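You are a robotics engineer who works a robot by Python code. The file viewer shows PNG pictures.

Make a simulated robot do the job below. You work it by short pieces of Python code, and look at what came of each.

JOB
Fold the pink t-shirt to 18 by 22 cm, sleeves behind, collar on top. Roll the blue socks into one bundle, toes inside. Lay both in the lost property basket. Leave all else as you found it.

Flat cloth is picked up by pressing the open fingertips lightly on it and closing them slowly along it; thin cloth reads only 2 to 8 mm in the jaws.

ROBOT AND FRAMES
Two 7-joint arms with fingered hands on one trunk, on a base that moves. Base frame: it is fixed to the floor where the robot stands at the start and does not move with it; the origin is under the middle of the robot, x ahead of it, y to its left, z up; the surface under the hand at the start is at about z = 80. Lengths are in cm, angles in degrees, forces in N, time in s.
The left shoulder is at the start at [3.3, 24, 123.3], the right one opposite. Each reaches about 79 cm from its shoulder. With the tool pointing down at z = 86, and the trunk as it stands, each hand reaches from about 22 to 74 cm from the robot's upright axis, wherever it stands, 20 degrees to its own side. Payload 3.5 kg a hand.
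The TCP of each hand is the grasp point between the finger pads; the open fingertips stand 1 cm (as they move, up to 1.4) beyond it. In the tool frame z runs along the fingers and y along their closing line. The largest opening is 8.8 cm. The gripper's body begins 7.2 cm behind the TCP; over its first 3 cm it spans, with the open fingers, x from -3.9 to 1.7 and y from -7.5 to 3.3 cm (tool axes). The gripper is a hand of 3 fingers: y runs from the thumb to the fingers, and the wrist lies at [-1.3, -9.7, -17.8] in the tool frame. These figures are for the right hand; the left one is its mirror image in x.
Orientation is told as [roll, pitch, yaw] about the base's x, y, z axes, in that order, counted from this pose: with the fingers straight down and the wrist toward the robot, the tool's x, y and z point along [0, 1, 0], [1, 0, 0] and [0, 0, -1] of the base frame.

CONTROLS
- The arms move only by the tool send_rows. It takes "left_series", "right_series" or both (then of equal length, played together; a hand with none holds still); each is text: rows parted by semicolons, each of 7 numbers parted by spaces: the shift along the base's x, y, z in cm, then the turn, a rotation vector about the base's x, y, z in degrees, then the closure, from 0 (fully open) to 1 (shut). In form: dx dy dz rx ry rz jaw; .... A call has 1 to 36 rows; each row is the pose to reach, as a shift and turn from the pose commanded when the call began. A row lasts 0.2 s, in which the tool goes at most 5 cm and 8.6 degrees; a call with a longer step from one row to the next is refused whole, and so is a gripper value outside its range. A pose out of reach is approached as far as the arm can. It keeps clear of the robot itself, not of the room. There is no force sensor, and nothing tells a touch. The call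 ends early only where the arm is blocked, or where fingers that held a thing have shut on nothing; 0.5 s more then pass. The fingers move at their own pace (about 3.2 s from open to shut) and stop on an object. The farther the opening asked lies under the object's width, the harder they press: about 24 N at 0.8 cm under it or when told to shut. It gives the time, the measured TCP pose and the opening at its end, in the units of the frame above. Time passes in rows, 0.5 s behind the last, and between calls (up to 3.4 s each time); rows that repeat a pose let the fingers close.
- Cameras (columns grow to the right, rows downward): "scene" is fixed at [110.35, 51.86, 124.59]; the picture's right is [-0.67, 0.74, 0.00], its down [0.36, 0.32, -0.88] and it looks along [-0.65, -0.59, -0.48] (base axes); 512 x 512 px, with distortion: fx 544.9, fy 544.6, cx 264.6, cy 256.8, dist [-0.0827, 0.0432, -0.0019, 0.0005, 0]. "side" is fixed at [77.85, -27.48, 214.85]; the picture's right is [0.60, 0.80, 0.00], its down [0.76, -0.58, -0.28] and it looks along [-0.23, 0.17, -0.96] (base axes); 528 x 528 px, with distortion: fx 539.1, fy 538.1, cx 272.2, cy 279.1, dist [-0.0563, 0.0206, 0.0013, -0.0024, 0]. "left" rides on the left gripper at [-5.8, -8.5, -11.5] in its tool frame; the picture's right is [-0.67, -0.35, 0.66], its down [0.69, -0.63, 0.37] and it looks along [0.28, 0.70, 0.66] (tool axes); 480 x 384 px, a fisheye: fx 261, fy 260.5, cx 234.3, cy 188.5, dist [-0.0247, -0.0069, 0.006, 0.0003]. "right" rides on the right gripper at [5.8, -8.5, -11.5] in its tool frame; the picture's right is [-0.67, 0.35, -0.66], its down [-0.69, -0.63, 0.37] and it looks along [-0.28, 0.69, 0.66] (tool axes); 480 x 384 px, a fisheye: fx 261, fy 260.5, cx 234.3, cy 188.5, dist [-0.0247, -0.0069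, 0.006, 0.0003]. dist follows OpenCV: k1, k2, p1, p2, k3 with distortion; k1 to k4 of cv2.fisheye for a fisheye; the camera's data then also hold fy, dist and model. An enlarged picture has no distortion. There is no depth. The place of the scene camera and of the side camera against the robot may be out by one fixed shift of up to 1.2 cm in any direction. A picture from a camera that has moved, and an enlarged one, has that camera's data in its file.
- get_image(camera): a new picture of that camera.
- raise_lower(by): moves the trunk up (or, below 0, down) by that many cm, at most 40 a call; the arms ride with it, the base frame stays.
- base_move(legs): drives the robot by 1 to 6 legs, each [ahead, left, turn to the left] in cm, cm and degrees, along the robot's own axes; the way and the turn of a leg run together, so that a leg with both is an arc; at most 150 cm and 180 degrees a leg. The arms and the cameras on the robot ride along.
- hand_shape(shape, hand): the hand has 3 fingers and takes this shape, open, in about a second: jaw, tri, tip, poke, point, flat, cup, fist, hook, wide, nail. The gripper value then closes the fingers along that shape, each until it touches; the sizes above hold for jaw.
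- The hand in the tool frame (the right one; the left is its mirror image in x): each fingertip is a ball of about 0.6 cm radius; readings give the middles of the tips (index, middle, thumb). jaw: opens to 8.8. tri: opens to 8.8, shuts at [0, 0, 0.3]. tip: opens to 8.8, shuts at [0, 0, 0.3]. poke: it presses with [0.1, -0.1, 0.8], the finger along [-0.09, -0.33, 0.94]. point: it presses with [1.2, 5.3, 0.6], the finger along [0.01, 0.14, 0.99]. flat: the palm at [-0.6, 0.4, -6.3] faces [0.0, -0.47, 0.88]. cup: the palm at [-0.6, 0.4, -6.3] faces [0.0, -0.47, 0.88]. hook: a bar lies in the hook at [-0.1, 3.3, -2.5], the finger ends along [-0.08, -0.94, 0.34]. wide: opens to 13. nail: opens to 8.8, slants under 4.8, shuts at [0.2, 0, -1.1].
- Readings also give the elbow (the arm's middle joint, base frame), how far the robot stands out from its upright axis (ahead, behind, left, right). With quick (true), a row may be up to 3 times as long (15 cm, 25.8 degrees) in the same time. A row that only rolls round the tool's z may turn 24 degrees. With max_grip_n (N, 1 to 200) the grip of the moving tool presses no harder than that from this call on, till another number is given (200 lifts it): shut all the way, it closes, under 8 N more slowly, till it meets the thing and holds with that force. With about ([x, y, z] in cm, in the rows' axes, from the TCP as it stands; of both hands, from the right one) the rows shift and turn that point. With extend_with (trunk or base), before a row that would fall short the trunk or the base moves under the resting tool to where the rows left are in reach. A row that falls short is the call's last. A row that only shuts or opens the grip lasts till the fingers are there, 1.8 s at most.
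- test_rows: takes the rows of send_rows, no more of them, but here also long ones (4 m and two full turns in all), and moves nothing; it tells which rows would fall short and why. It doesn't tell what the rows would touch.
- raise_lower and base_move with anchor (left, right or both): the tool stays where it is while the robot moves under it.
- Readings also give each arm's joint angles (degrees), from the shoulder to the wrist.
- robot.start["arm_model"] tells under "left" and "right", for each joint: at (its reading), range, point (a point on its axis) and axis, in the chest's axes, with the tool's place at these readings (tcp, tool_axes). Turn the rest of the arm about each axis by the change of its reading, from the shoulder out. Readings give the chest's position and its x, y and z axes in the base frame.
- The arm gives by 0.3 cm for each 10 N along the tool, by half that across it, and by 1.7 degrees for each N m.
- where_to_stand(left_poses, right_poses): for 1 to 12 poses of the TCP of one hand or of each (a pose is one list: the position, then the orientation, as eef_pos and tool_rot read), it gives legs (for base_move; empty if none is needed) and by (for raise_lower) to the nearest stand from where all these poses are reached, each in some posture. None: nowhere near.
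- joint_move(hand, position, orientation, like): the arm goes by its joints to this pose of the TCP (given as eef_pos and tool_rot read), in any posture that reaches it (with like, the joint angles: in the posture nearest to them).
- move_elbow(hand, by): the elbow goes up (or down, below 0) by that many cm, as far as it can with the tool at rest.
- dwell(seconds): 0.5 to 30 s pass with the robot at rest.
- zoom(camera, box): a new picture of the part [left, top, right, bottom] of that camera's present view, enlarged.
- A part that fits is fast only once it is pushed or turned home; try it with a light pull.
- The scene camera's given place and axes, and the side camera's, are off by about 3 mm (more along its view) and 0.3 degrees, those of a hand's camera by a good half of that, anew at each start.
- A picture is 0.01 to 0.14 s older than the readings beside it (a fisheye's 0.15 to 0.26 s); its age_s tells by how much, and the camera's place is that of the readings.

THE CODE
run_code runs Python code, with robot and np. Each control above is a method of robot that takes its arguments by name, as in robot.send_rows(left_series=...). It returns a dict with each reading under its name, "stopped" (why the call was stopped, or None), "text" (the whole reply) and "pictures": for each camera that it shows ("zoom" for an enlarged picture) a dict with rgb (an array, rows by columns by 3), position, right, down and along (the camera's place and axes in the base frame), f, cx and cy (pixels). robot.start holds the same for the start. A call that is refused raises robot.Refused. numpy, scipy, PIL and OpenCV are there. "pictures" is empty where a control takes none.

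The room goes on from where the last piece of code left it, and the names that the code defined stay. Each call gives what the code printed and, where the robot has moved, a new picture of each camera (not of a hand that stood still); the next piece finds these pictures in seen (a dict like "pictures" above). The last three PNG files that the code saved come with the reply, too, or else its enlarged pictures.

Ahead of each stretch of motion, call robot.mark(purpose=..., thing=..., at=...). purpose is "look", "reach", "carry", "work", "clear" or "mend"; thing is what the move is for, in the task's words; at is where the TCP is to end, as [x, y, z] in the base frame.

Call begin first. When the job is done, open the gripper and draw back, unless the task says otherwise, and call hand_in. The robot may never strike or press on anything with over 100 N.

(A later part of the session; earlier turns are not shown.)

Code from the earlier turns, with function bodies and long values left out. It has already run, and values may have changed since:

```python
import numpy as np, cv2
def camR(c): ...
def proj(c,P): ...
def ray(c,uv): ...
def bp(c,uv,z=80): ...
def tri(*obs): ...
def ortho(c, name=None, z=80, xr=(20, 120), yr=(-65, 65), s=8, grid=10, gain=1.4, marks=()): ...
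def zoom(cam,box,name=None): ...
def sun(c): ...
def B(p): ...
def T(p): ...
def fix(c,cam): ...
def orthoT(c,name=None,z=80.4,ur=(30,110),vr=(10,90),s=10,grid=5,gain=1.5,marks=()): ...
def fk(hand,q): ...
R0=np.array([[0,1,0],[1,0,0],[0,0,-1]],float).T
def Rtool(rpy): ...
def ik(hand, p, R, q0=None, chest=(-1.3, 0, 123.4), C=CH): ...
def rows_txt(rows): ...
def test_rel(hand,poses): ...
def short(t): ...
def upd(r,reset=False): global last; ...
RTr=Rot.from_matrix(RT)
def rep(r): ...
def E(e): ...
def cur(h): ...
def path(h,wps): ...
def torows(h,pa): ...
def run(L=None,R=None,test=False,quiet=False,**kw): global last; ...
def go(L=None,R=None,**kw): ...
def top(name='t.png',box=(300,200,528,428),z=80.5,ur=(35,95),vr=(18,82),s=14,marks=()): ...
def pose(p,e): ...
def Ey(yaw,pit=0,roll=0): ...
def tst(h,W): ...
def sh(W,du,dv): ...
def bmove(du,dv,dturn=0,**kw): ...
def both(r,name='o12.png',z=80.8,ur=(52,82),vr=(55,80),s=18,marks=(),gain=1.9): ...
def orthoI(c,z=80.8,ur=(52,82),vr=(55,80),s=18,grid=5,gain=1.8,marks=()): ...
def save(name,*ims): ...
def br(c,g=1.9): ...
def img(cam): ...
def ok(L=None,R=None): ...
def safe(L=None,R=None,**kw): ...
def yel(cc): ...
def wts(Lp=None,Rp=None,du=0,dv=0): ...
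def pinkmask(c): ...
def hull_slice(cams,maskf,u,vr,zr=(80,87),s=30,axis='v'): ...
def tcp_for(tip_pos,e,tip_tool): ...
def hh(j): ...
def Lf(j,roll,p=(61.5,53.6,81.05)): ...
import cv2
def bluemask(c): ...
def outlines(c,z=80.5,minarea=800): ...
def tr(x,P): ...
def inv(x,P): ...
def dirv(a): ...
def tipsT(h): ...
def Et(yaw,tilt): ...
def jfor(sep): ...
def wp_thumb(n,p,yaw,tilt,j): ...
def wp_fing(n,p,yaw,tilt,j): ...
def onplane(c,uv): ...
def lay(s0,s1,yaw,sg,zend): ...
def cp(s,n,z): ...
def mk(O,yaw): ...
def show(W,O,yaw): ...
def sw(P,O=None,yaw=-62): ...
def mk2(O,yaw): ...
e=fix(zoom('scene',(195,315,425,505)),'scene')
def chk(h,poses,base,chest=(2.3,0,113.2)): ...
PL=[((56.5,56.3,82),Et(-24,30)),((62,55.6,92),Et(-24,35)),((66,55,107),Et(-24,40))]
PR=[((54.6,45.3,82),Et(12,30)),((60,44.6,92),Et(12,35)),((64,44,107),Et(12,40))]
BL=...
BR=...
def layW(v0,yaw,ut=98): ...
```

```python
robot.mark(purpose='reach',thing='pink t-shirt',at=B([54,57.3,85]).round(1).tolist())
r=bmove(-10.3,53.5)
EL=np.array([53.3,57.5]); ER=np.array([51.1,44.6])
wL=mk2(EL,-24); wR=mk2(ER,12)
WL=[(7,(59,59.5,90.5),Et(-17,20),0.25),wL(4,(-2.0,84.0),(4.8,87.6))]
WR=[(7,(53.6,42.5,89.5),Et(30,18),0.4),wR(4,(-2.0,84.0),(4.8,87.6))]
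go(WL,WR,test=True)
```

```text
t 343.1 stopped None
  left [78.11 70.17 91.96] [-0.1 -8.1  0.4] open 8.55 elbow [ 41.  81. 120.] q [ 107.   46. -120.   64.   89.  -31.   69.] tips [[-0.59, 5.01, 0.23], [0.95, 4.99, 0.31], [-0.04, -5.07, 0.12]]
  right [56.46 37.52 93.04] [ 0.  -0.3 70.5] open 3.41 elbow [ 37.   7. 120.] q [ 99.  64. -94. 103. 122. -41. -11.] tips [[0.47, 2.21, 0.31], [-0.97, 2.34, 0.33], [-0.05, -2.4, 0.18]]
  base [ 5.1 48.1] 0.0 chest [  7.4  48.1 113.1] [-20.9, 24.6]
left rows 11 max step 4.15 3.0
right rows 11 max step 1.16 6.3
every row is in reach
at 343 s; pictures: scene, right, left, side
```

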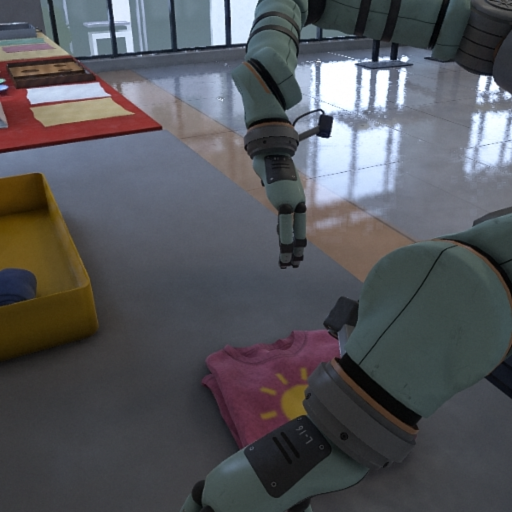

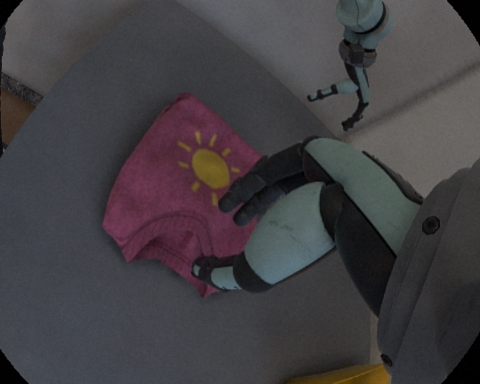

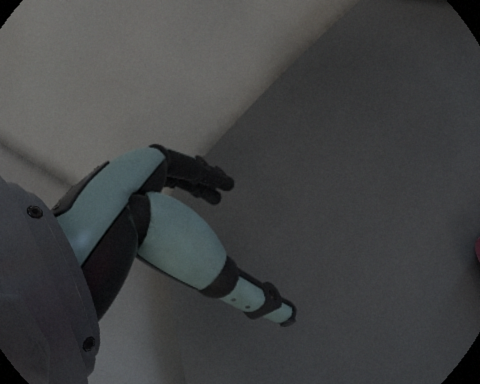

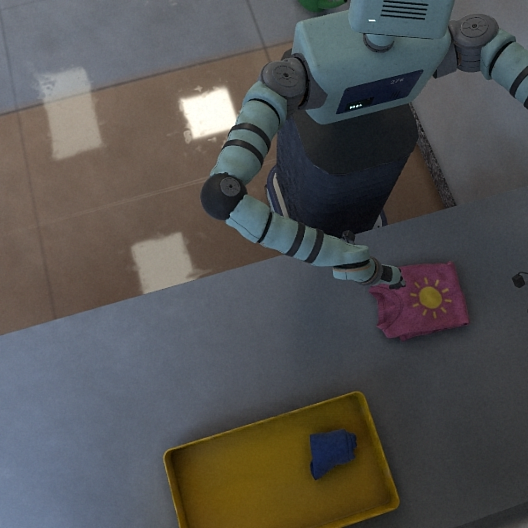

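```python
r=go(WL,WR)
a=zoom('left',(170,130,400,360)); b=zoom('right',(80,130,310,360))
save('a.png',br(a,2.4),br(b,2.4))
```

```text
t 346.4 stopped None
  left [54.55 56.88 86.01] [ -0.2 -29.  -24.1] open 6.71 elbow [ 38.  89. 114.] q [  88.   57. -110.  126.    7.  -72.  136.] tips [[-0.49, 3.8, 0.4], [0.89, 3.86, 0.34], [-0.02, -3.9, 0.25]]
  right [52.31 44.82 86.01] [ -0.  -29.1  11.9] open 6.37 elbow [ 37.  12. 101.] q [  64.   41.  -81.  125.   23. -102.  124.] tips [[0.45, 3.73, 0.31], [-0.89, 3.82, 0.33], [-0.02, -3.87, 0.17]]
  base [ 5.1 48.1] 0.0 chest [  7.3  48.1 113.2] [-20.9, 24.6]
at 346 s; pictures: scene, right, left, side, a.png
```

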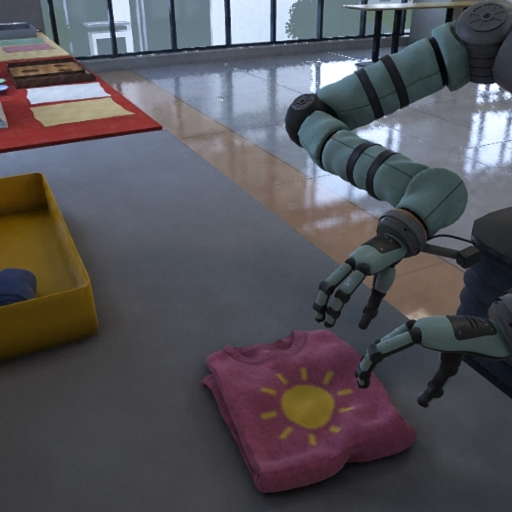

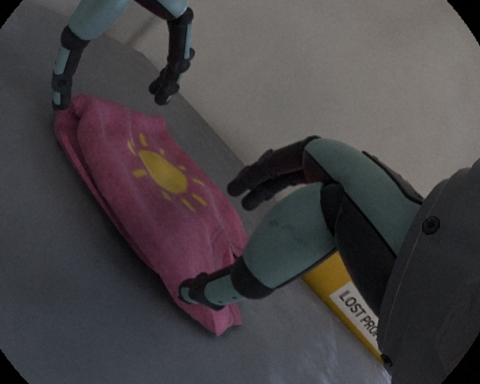

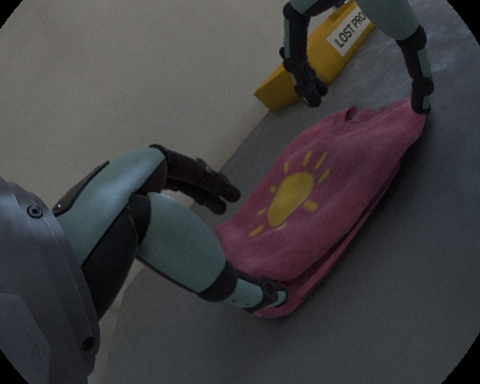

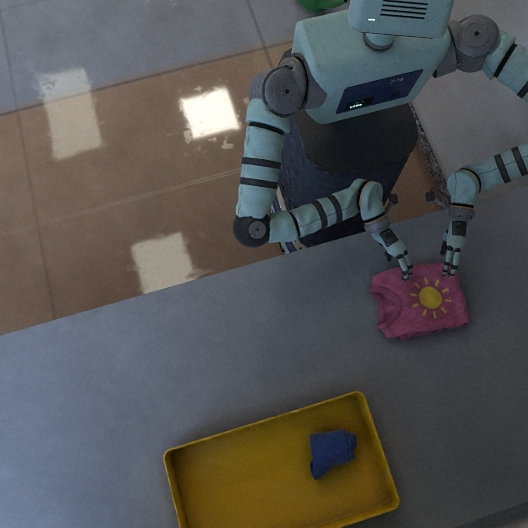

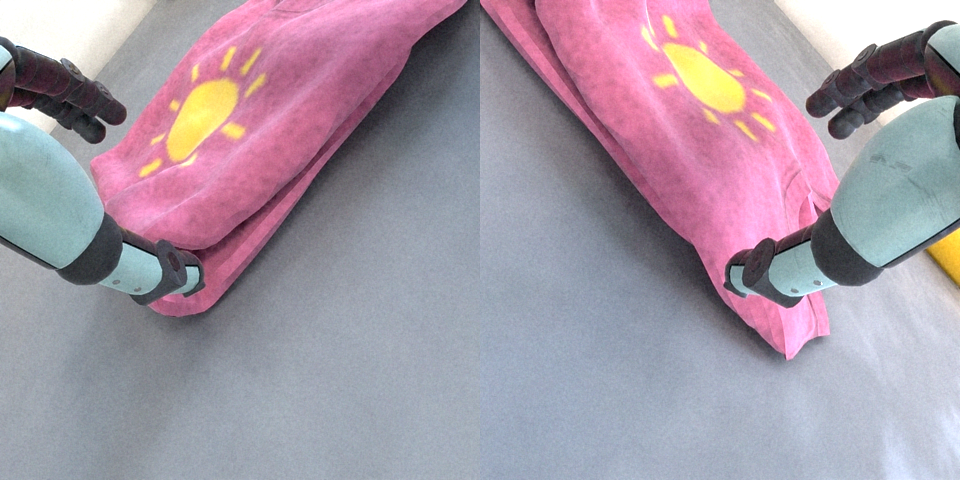

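```python
a=zoom('left',(330,100,440,240)); b=zoom('right',(110,220,230,340))
save('a.png',br(a,3.2),br(b,3.2))
cl=img('left'); cr=img('right')
orthoT(cl,'l.png',z=80.7,ur=(46,62),vr=(34,64),s=26,gain=2.8,marks=[tuple(EL),tuple(ER)]); orthoT(cr,'r.png',z=80.7,ur=(46,62),vr=(34,64),s=26,gain=2.8,marks=[tuple(EL),tuple(ER)])
```

```text
at 346 s; pictures: a.png, l.png, r.png
```

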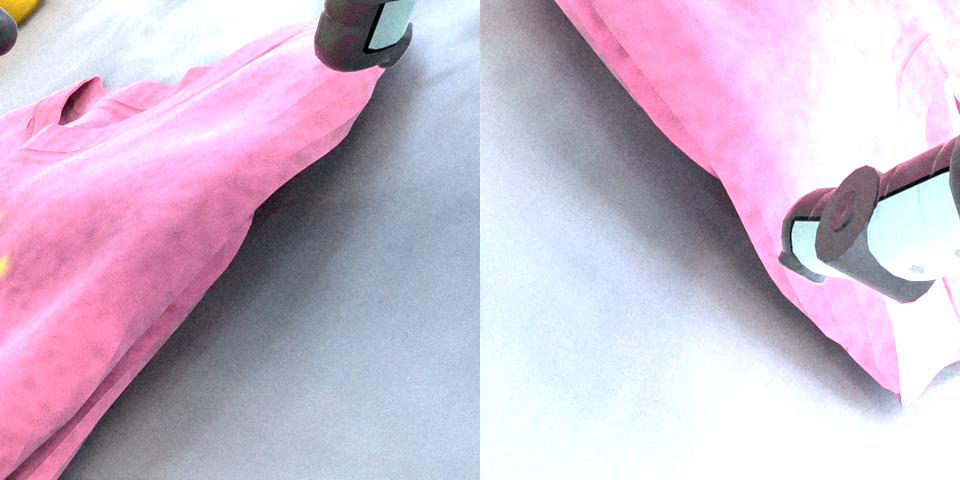

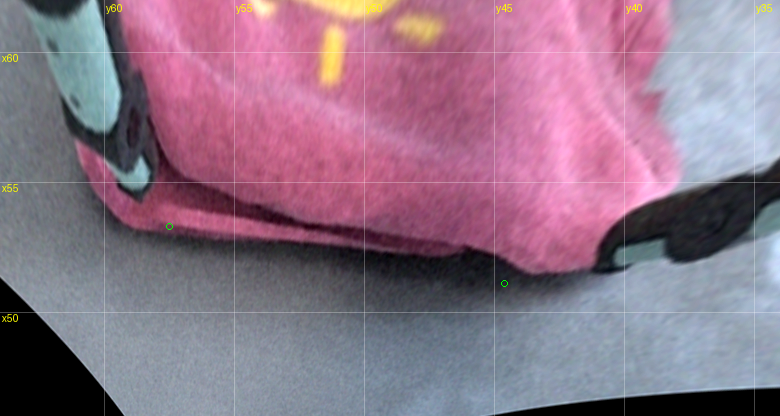

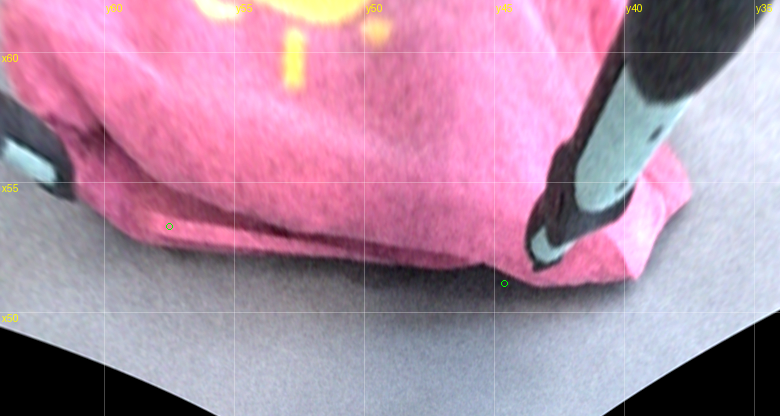

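```python
EL=np.array([53.0,58.4]); ER=np.array([51.3,44.9]); yL,yR=-30,18
wL=mk2(EL,yL); wR=mk2(ER,yR); thL=mk(EL,yL)[0]; thR=mk(ER,yR)[0]
robot.mark(purpose='reach',thing='pink t-shirt',at=B([56.2,56.6,82]).round(1).tolist())
WL=[wL(3,(-1.6,81.2),(4.8,85.0)),wL(2,(-1.0,80.5),(5.0,84.0)),wL(2,(0.0,80.5),(5.0,83.5))]
WR=[wR(3,(-1.8,81.2),(5.0,85.0)),wR(2,(-1.1,80.5),(5.4,84.0)),wR(2,(0.2,80.5),(5.4,83.5))]
r=safe(WL,WR,max_grip_n=15)
a=zoom('left',(190,110,430,340)); b=zoom('right',(90,170,270,350))
save('a.png',br(a,2.6),br(b,2.6))
```

```text
t 348.2 stopped None
  left [55.13 57.18 82.28] [ -0.2 -32.5 -29.8] open 4.0 elbow [ 37.  89. 110.] q [  82.   56. -111.  119.  -11.  -63.  139.] tips [[-0.56, 2.83, 0.4], [0.86, 2.86, 0.3], [0.0, -2.36, 0.16]]
  right [53.78 45.72 82.19] [ -0.1 -31.5  18.2] open 3.87 elbow [ 37.  12. 101.] q [ 66.  42. -89. 118.  10. -87. 125.] tips [[0.49, 2.41, 0.28], [-0.85, 2.85, 0.24], [0.0, -1.93, 0.12]]
  base [ 5.1 48.1] 0.0 chest [  7.3  48.1 113.1] [-20.9, 24.6]
at 348 s; pictures: scene, right, left, side, a.png
```

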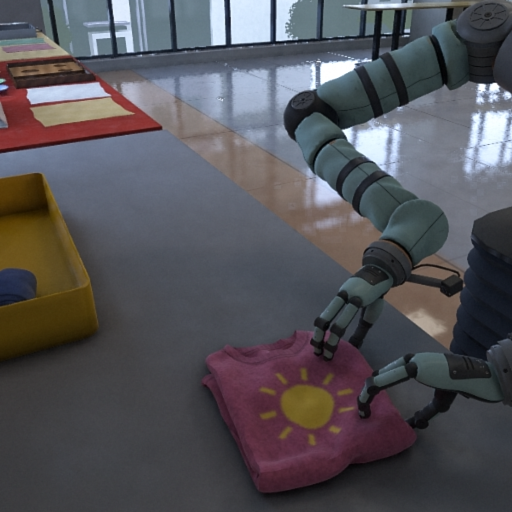

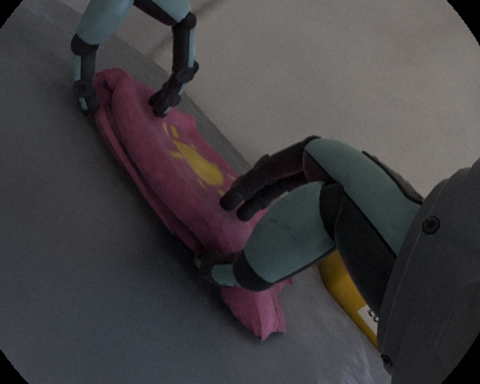

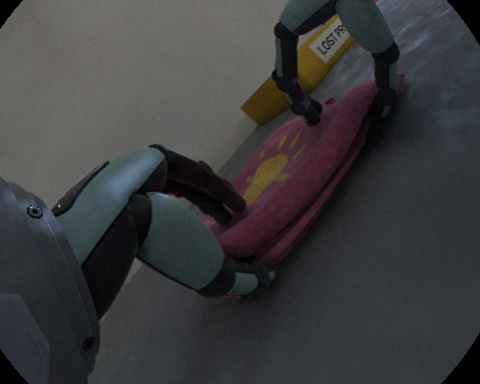

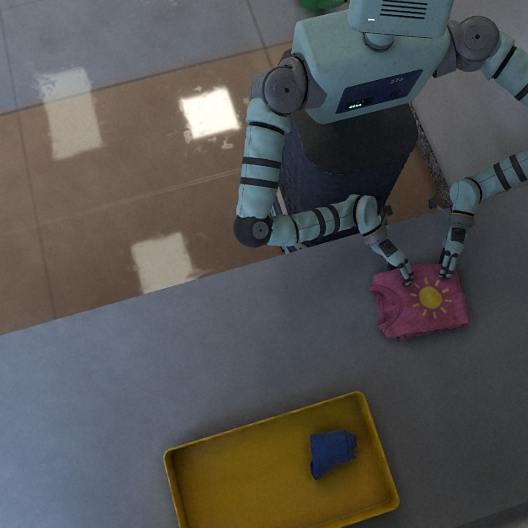

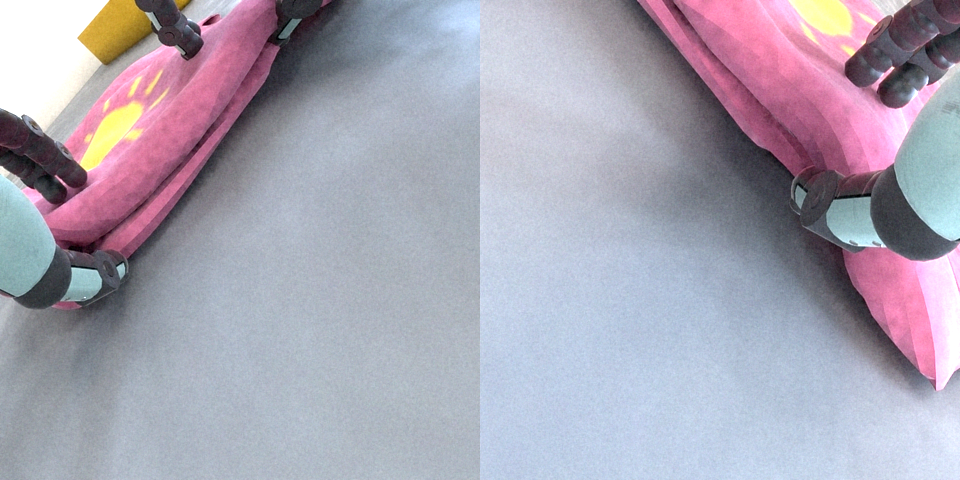

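```python
a=zoom('left',(350,80,410,150)); b=zoom('right',(165,225,245,305))
save('a.png',br(a,3.2),br(b,3.2)); print(tipsT('right').round(1),tipsT('left').round(1))
```

```text
[[55.7 46.9 83.2]
 [56.5 45.7 83.5]
 [52.3 45.2 81.1]] [[57.1 55.4 83.5]
 [57.8 56.6 83.6]
 [53.5 58.1 80.9]]
at 348 s; pictures: a.png
```

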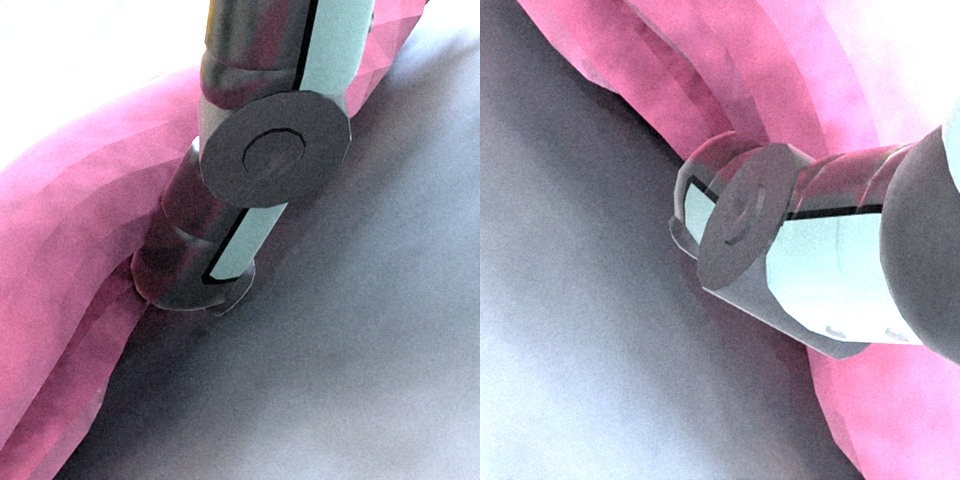

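```python
WL=[wL(2,(0.2,80.15),(5.0,83.1)),wL(3,(1.9,80.2),(4.9,82.5)),wL(3,(2.9,80.55),(4.8,82.0)),thL(3,3.5,81.4,31,1.0),(2,None,None,None)]
WR=[wR(2,(0.3,80.0),(5.4,83.0)),wR(3,(2.2,80.1),(5.3,82.4)),wR(3,(3.3,80.5),(5.2,81.9)),thR(3,3.9,81.4,31,1.0),(2,None,None,None)]
r=safe(WL,WR)
print(tipsT('right').round(1),tipsT('left').round(1))
a=zoom('left',(190,80,430,330)); b=zoom('right',(50,60,330,350)); e=fix(zoom('scene',(195,300,455,505)),'scene')
save('a.png',br(a,2.4),br(b,2.4),br(e,1.6))
```

```text
t 351.5 stopped None
  left [56.46 56.4  81.89] [ -0.1 -31.  -30. ] open 1.22 elbow [ 38.  88. 111.] q [  84.   54. -112.  116.   -9.  -61.  139.] tips [[-0.51, 1.09, 0.34], [0.93, 1.09, 0.22], [-0.23, -0.42, 0.05]]
  right [55.36 46.19 81.89] [  0.1 -31.2  18. ] open 1.33 elbow [ 38.  12. 102.] q [ 68.  40. -89. 114.  10. -84. 124.] tips [[0.46, 1.26, 0.31], [-0.86, 1.21, 0.17], [0.2, -0.47, 0.02]]
  base [ 5.1 48.1] 0.0 chest [  7.3  48.1 113.1] [-20.9, 24.6]
[[56.4 47.  82.3]
 [56.7 45.7 82.4]
 [54.9 46.3 81.6]] [[57.2 55.4 82.2]
 [57.8 56.7 82.3]
 [56.1 56.4 81.6]]
at 352 s; pictures: scene, right, left, side, a.png
```

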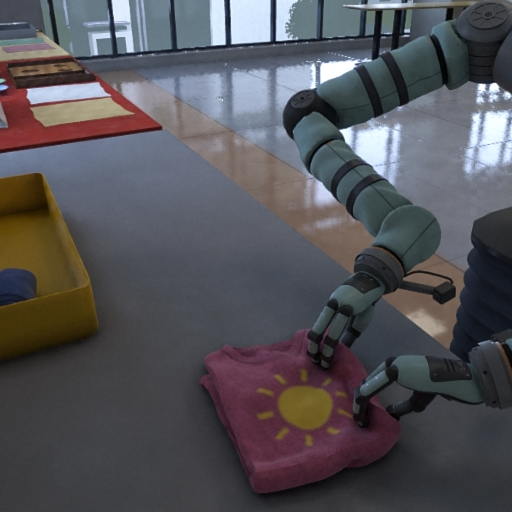

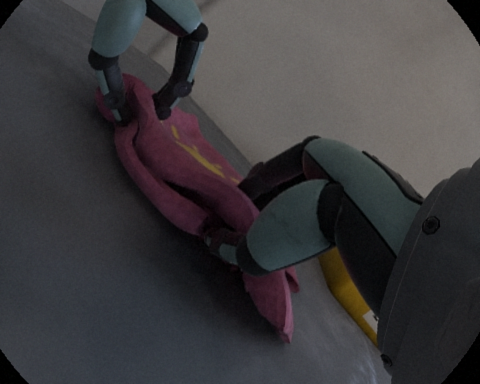

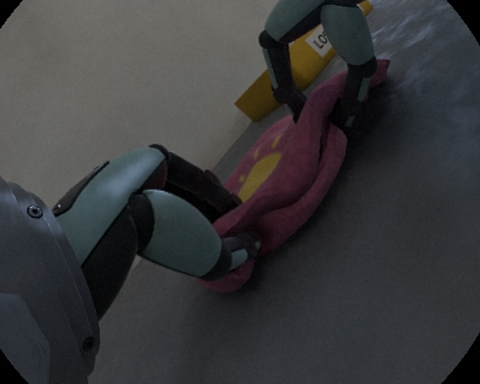

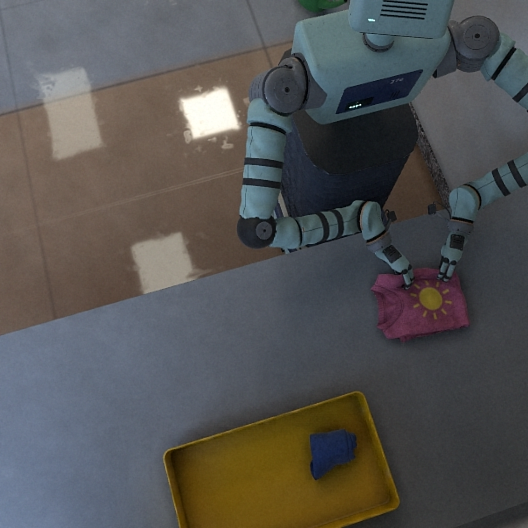

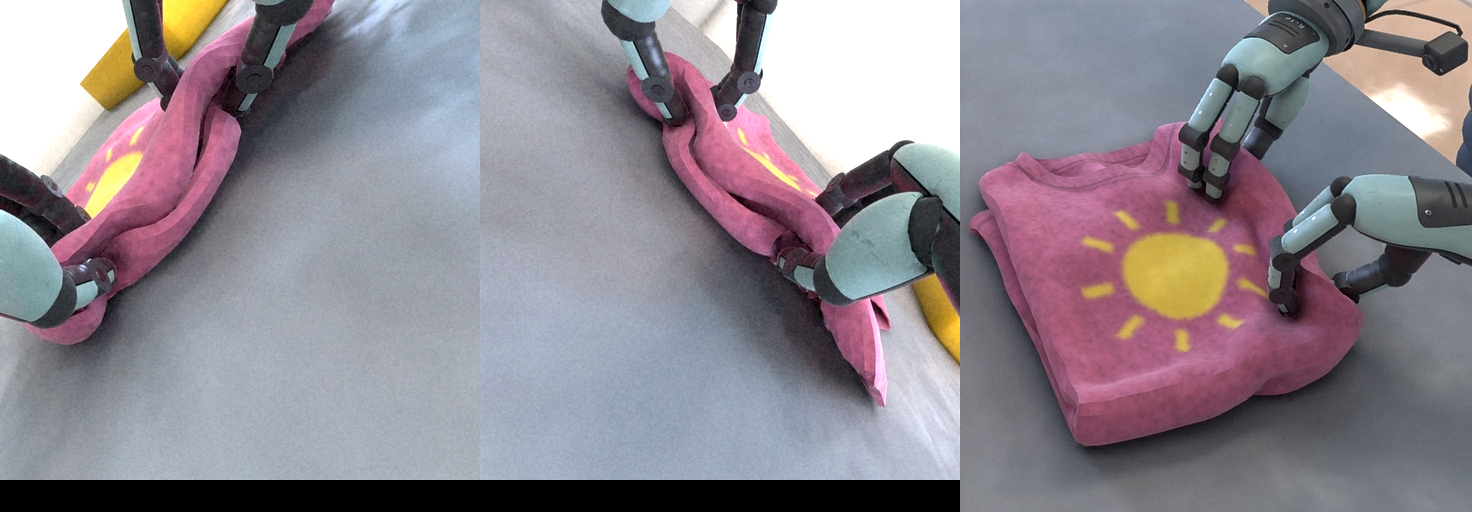

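```python
robot.mark(purpose='carry',thing='pink t-shirt',at=B([86.8,0,82.6]).round(1).tolist())
r=safe([(4,(57.3,56.5,86.5),None,None)],[(4,(56.2,45.9,86.5),None,None)])
a=zoom('left',(190,80,450,340)); b=zoom('right',(40,60,330,370)); e=fix(zoom('scene',(195,270,455,505)),'scene')
save('a.png',br(a,2.6),br(b,2.6),br(e,1.6))
```

```text
t 353.0 stopped None
  left [57.34 56.39 86.47] [ -0.1 -31.  -29.9] open 1.2 elbow [ 38.  88. 115.] q [  91.   58. -112.  120.   -3.  -59.  136.] tips [[-0.56, 1.0, 0.18], [0.93, 1.09, 0.22], [-0.23, -0.42, 0.05]]
  right [56.15 45.85 86.45] [  0.1 -31.2  18. ] open 1.07 elbow [ 39.  11. 104.] q [ 72.  44. -86. 119.  18. -86. 122.] tips [[0.58, 1.22, 0.31], [-1.04, 1.19, 0.28], [0.21, -0.48, 0.1]]
  base [ 5.1 48.1] 0.0 chest [  7.3  48.  113. ] [-20.9, 24.6]
at 354 s; pictures: scene, right, left, side, a.png
```

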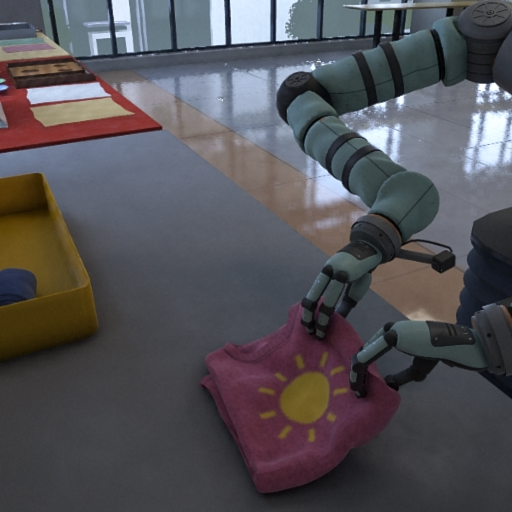

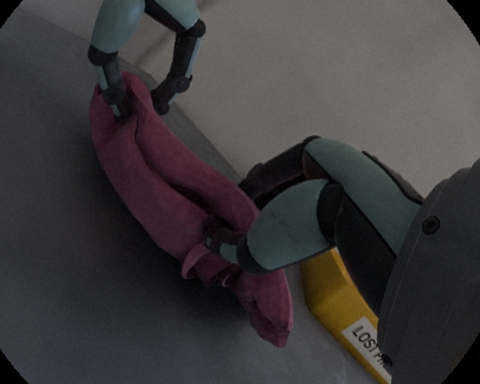

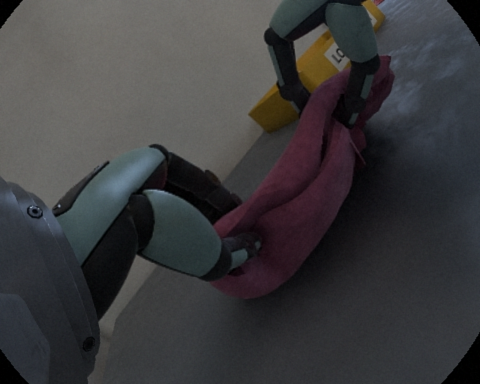

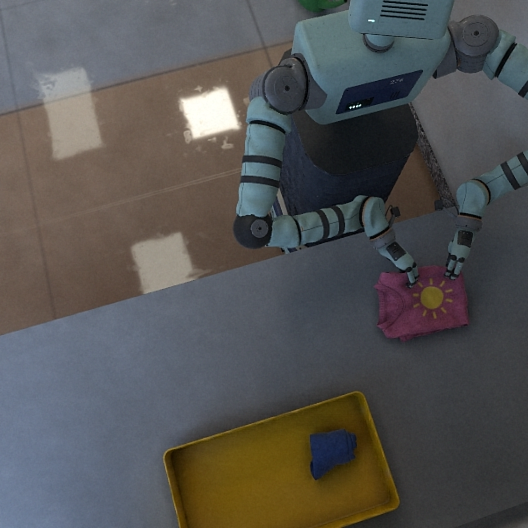

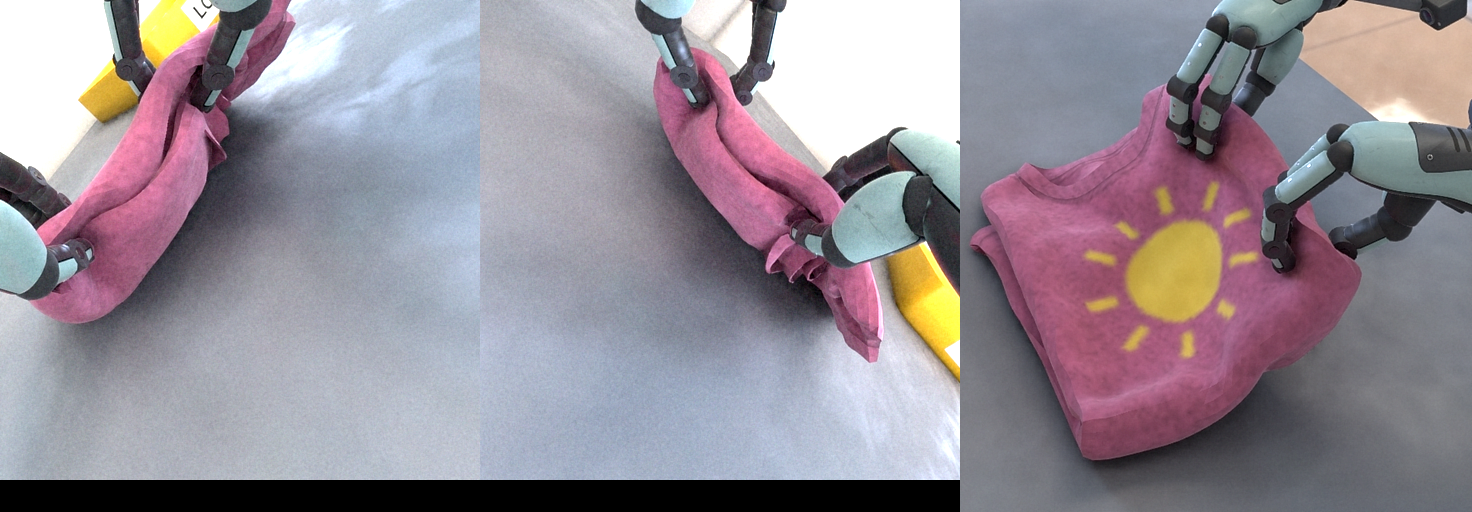

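```python
b=zoom('right',(160,200,290,330)); a=zoom('left',(315,85,400,175))
save('a.png',br(b,3.2),br(a,3.2))
```

```text
at 358 s; pictures: a.png
```

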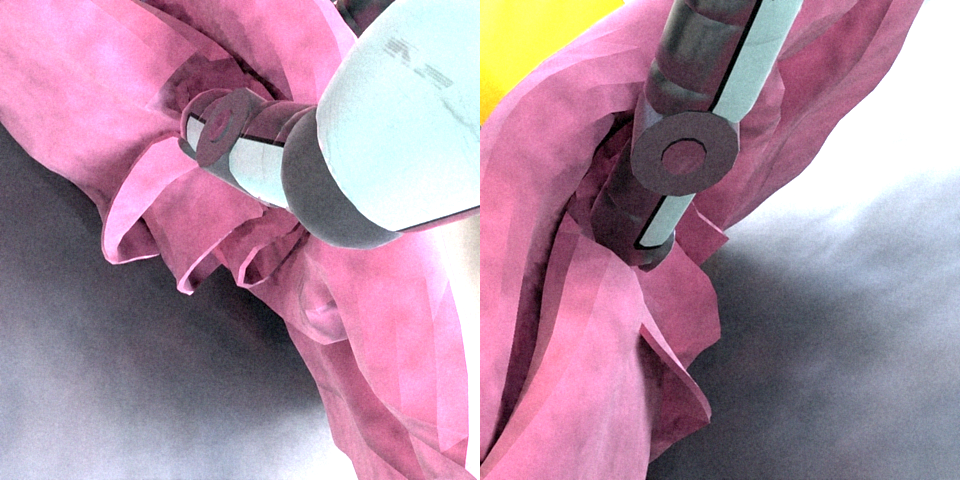

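```python
WL=[(4,(60.8,56.3,92.3),Et(-28,35),None),(4,(64.5,56.0,97.5),Et(-25,40),None)]
WR=[(4,(60.2,45.6,92.3),Et(20,35),None),(4,(64.5,45.2,97.5),Et(23,40),None)]
r=safe(WL,WR)
a=img('left'); b=img('right'); e=fix(zoom('scene',(130,190,450,505)),'scene')
save('a.png',br(a,2.2),br(b,2.2),br(e,1.6))
```

```text
t 363.7 stopped None
  left [64.56 55.95 97.48] [ -0.  -39.8 -25. ] open 1.2 elbow [ 38.  88. 120.] q [ 100.   60. -106.  115.    5.  -56.  134.] tips [[-0.5, 1.07, 0.31], [0.93, 1.09, 0.22], [-0.23, -0.42, 0.05]]
  right [64.48 45.19 97.47] [  0.2 -40.   22.8] open 1.07 elbow [ 39.  10. 112.] q [ 84.  52. -82. 113.  16. -65. 114.] tips [[0.58, 1.22, 0.31], [-1.04, 1.19, 0.28], [0.21, -0.48, 0.1]]
  base [ 5.1 48.1] 0.0 chest [  7.3  48.1 113.2] [-20.9, 24.6]
at 364 s; pictures: scene, right, left, side, a.png
```

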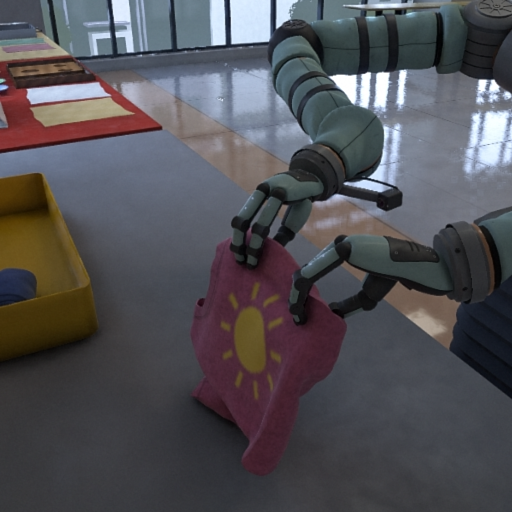

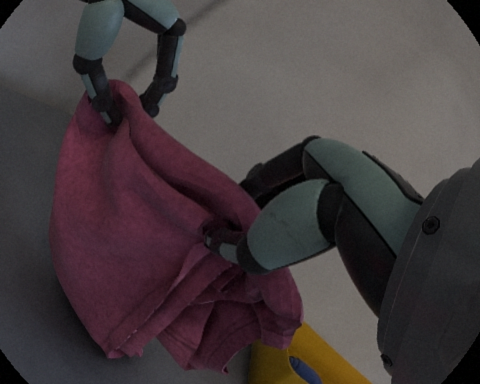

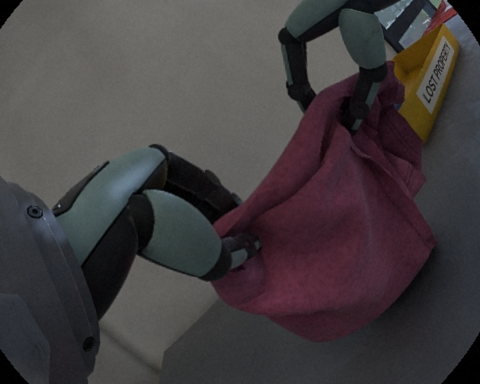

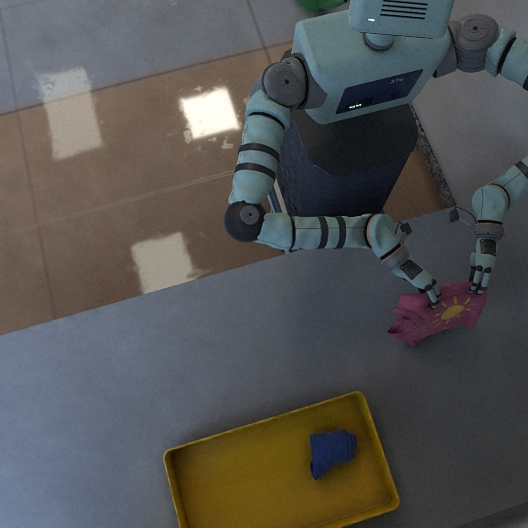

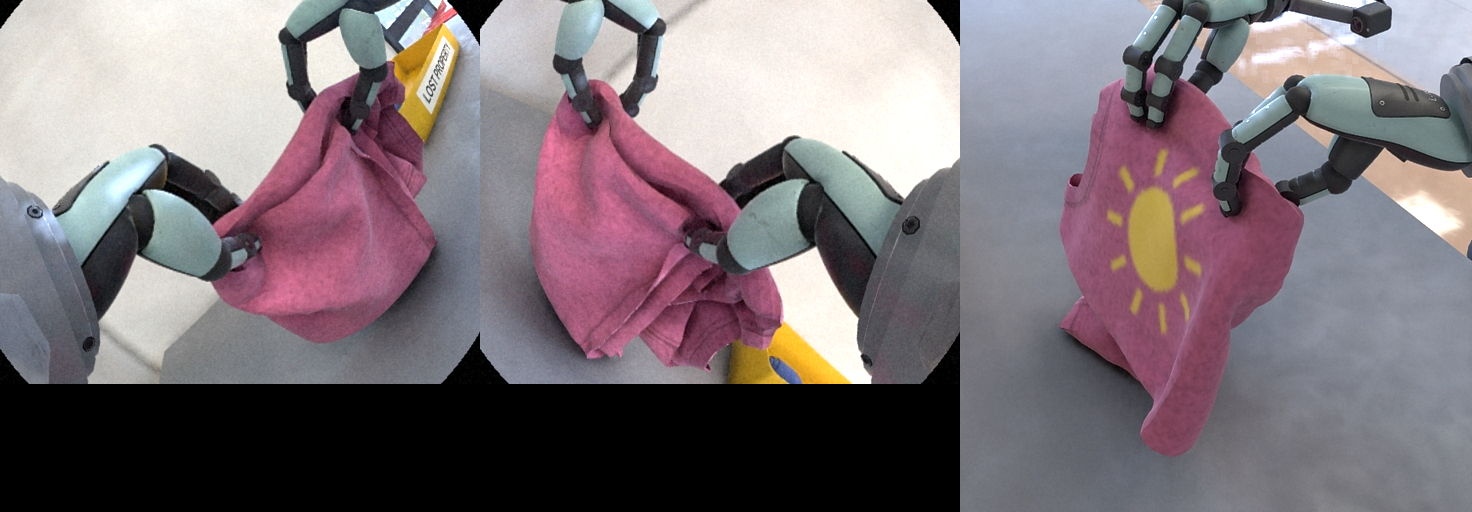

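```python
s_=fix(zoom('side',(380,265,500,365)),'side'); b=zoom('right',(70,200,320,384)); e=fix(zoom('scene',(180,280,330,485)),'scene')
save('a.png',br(s_,1.7),br(e,1.9)); save('b.png',br(b,2.8))
cl=img('left'); cr=img('right'); sc=img('scene')
for nm,o in [('hem far corner',((cl,(436,245)),(cr,(143,353)),(sc,(192,393)))),('fold far corner',((sc,(258,473)),(img('side'),(474,326))))]:
    P,er=tri(*o); print(nm,T(P).round(1),er)
```

```text
hem far corner [70.4 41.5 79. ] [1.88, 1.33, 0.65]
fold far corner [71.2 58.7 84.4] [0.46, 0.46]
at 366 s; pictures: a.png, b.png
```

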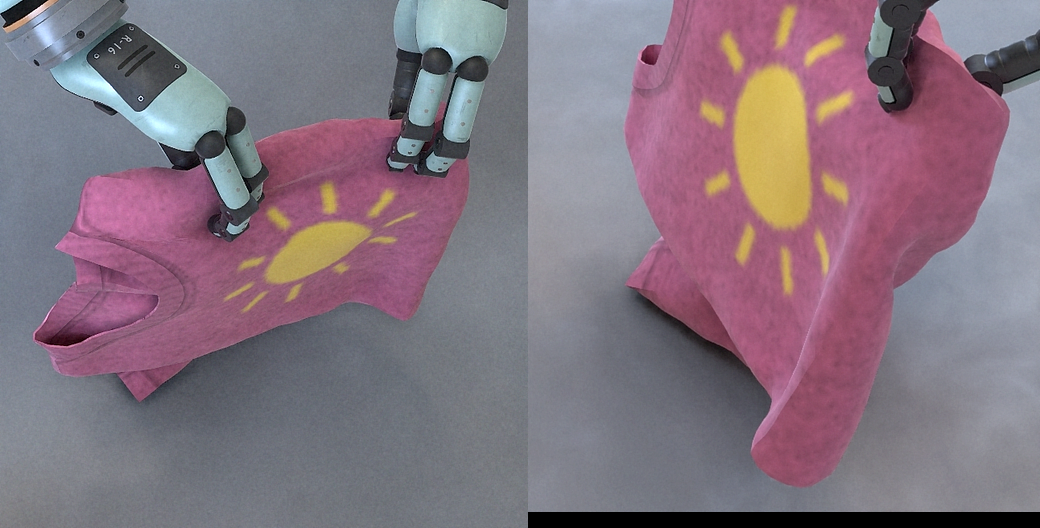

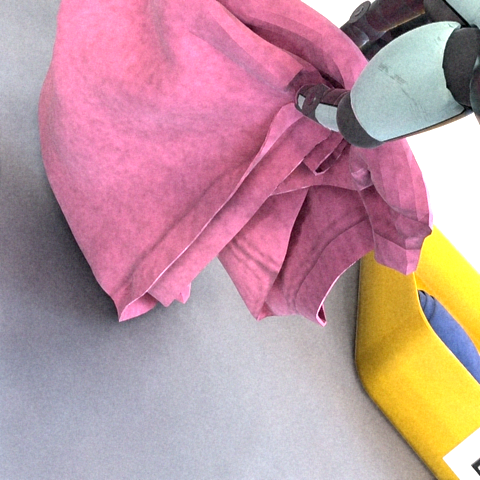

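```python
r=safe([(5,(65.5,56.0,108),Et(-25,42),None)],[(5,(65.5,45.2,108),Et(23,42),None)])
cl=img('left'); cr=img('right'); sc=img('scene'); sd=img('side')
e=fix(zoom('scene',(130,130,400,420)),'scene'); s_=fix(zoom('side',(380,265,510,375)),'side')
save('a.png',br(e,1.7),br(s_,1.7),br(cr,2.2))
```

```text
t 367.1 stopped None
  left [ 65.53  55.91 108.07] [ -0.1 -41.9 -25.1] open 1.2 elbow [ 35.  88. 126.] q [ 115.   65. -106.  116.   17.  -48.  127.] tips [[-0.5, 1.07, 0.31], [0.93, 1.09, 0.22], [-0.23, -0.42, 0.05]]
  right [ 65.44  45.15 108.04] [ -0.1 -42.1  23. ] open 1.07 elbow [ 39.   9. 118.] q [ 95.  56. -78. 114.  31. -64. 107.] tips [[0.58, 1.22, 0.31], [-1.04, 1.19, 0.28], [0.21, -0.48, 0.1]]
  base [ 5.1 48.1] 0.0 chest [  7.3  48.1 113.2] [-20.9, 24.6]
at 368 s; pictures: scene, right, left, side, a.png
```

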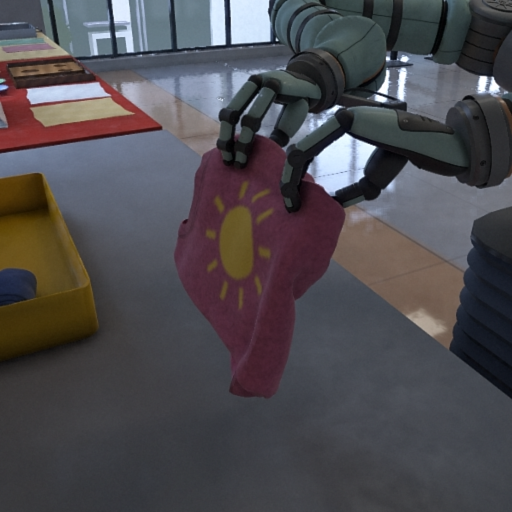

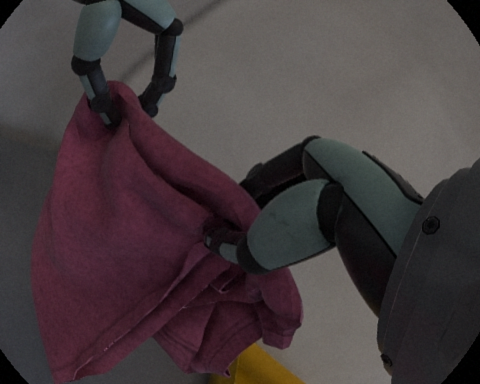

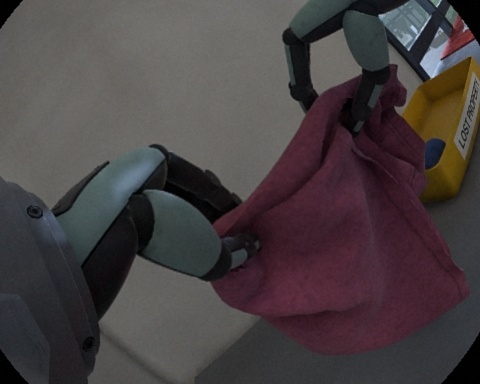

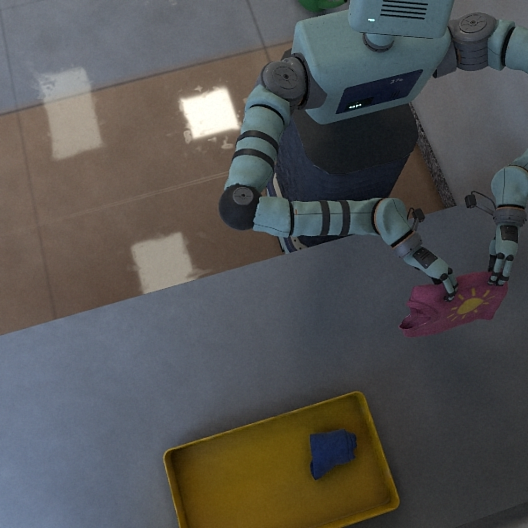

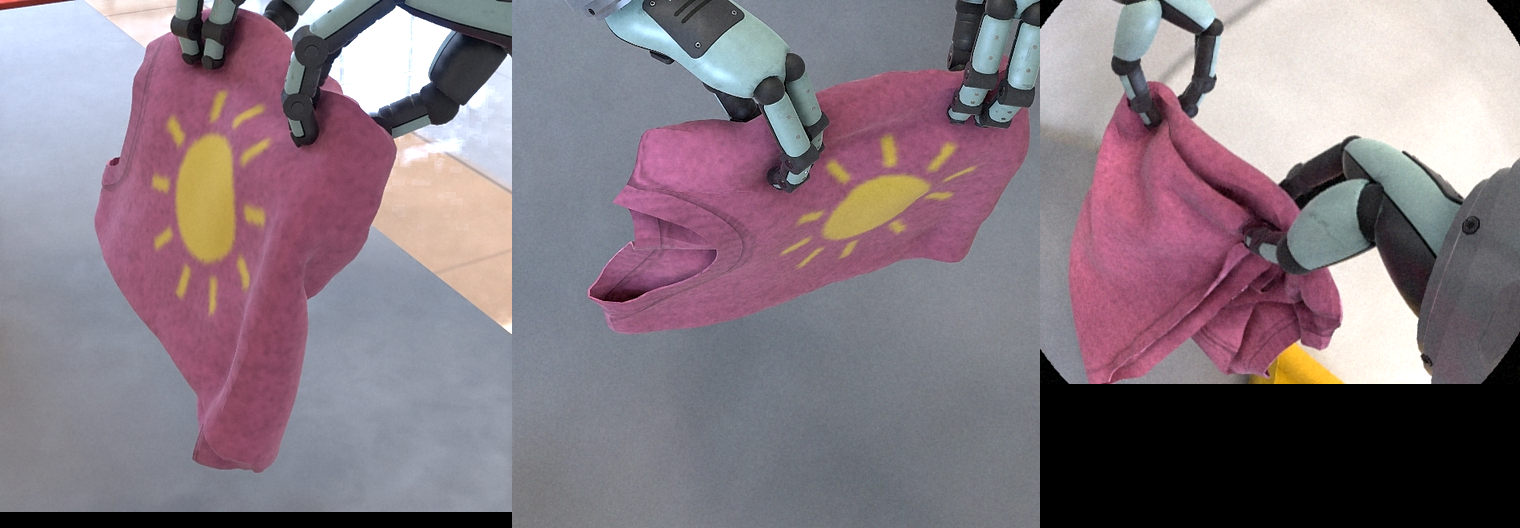

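```python
a=zoom('left',(290,170,480,375)); b=zoom('right',(20,230,260,384))
save('a.png',br(a,2.6),br(b,2.6))
for nm,o in [('hem far corner',((cl,(468,292)),(cr,(54,381)),(e,(192,458)))),('fold far corner',((e,(262,470)),(s_,(963-512,261)))),('far shoulder',((e,(95,225)),(s_,(612-512,329)),(cr,(190,374)))),('far neck',((e,(106,160)),(s_,(589-512,297)),(cr,(229,375))))]:
    P,er=tri(*o); print(nm,T(P).round(1),er)
```

```text
hem far corner [67.  44.5 81.5] [0.95, 0.91, 0.4]
fold far corner [71.2 59.4 94. ] [1.04, 1.04]
far shoulder [70.2 37.6 95.7] [0.34, 0.15, 0.35]
far neck [68.7 36.  99.3] [0.23, 0.09, 0.19]
at 369 s; pictures: a.png
```

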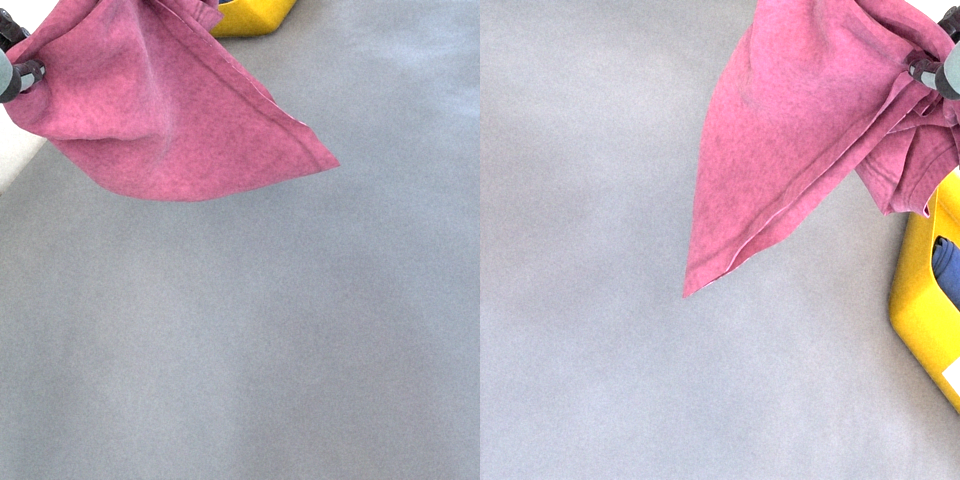

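```python
P,er=tri((a,(340,166)),(b,(683-480,297))); print('hem corner',T(P).round(1),er)
print('in scene zoom',proj(e,P).round(), 'side',proj(s_,P).round())
for zz in (89,90,91,92,93): print(zz,T(bp(a,(340,166),zz)).round(1),T(bp(b,(203,297),zz)).round(1),T(bp(e,(192,458),zz)).round(1),T(bp(e,(262,470),zz)).round(1))
```

```text
hem corner [64.8 45.1 84.4] [0.2, 0.2]
in scene zoom [[231. 413.]] side [[137. 245.]]
89 [62.5 47.  89. ] [62.  45.1 89. ] [70.6 52.3 89. ] [67.6 54.9 89. ]
90 [61.9 47.5 90. ] [61.5 45.1 90. ] [71.  53.3 90. ] [68.1 55.8 90. ]
91 [61.4 47.9 91. ] [60.9 45.1 91. ] [71.4 54.3 91. ] [68.6 56.7 91. ]
92 [60.8 48.3 92. ] [60.4 45.1 92. ] [71.8 55.3 92. ] [69.1 57.7 92. ]
93 [60.3 48.8 93. ] [59.9 45.1 93. ] [72.2 56.3 93. ] [69.6 58.6 93. ]
at 369 s; pictures: none, as the robot has not moved
```

```python
def rect_u(c,u0,vr=(30,64),zr=(82,114),s=16,slope=0.0,gain=2.4):
    V,Z=np.meshgrid(np.arange(vr[1],vr[0],-1/s),np.arange(zr[1],zr[0],-1/s))
    P=np.stack([u0+slope*(Z-108),V,Z],-1).reshape(-1,3); uv=proj(c,RTr.apply(P)).reshape(*V.shape,2).astype(np.float32)
    im=cv2.remap(br(c,gain),uv[...,0],uv[...,1],cv2.INTER_CUBIC).copy()
    for v in range(int(np.ceil(vr[0]/5))*5,int(vr[1]),5): x=int((vr[1]-v)*s); cv2.line(im,(x,0),(x,8),(0,0,0),1); cv2.putText(im,str(v),(x+2,18),0,0.4,(0,0,0))
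    for z in range(int(np.ceil(zr[0]/5))*5,int(zr[1]),5): y=int((zr[1]-z)*s); cv2.line(im,(0,y),(8,y),(0,0,0),1); cv2.putText(im,str(z),(10,y+4),0,0.4,(0,0,0))
    return im
save('a.png',rect_u(cl,64.5),rect_u(cr,64.5))
a2=zoom('left',(310,90,480,310)); b2=zoom('right',(45,200,265,384))
save('b.png',br(a2,2.8),br(b2,2.8))
print(T(cl['position']).round(1),T(cr['position']).round(1))
```

```text
[ 50.4  56.6 110.9] [ 50.2  45.  110.7]
at 369 s; pictures: a.png, b.png
```

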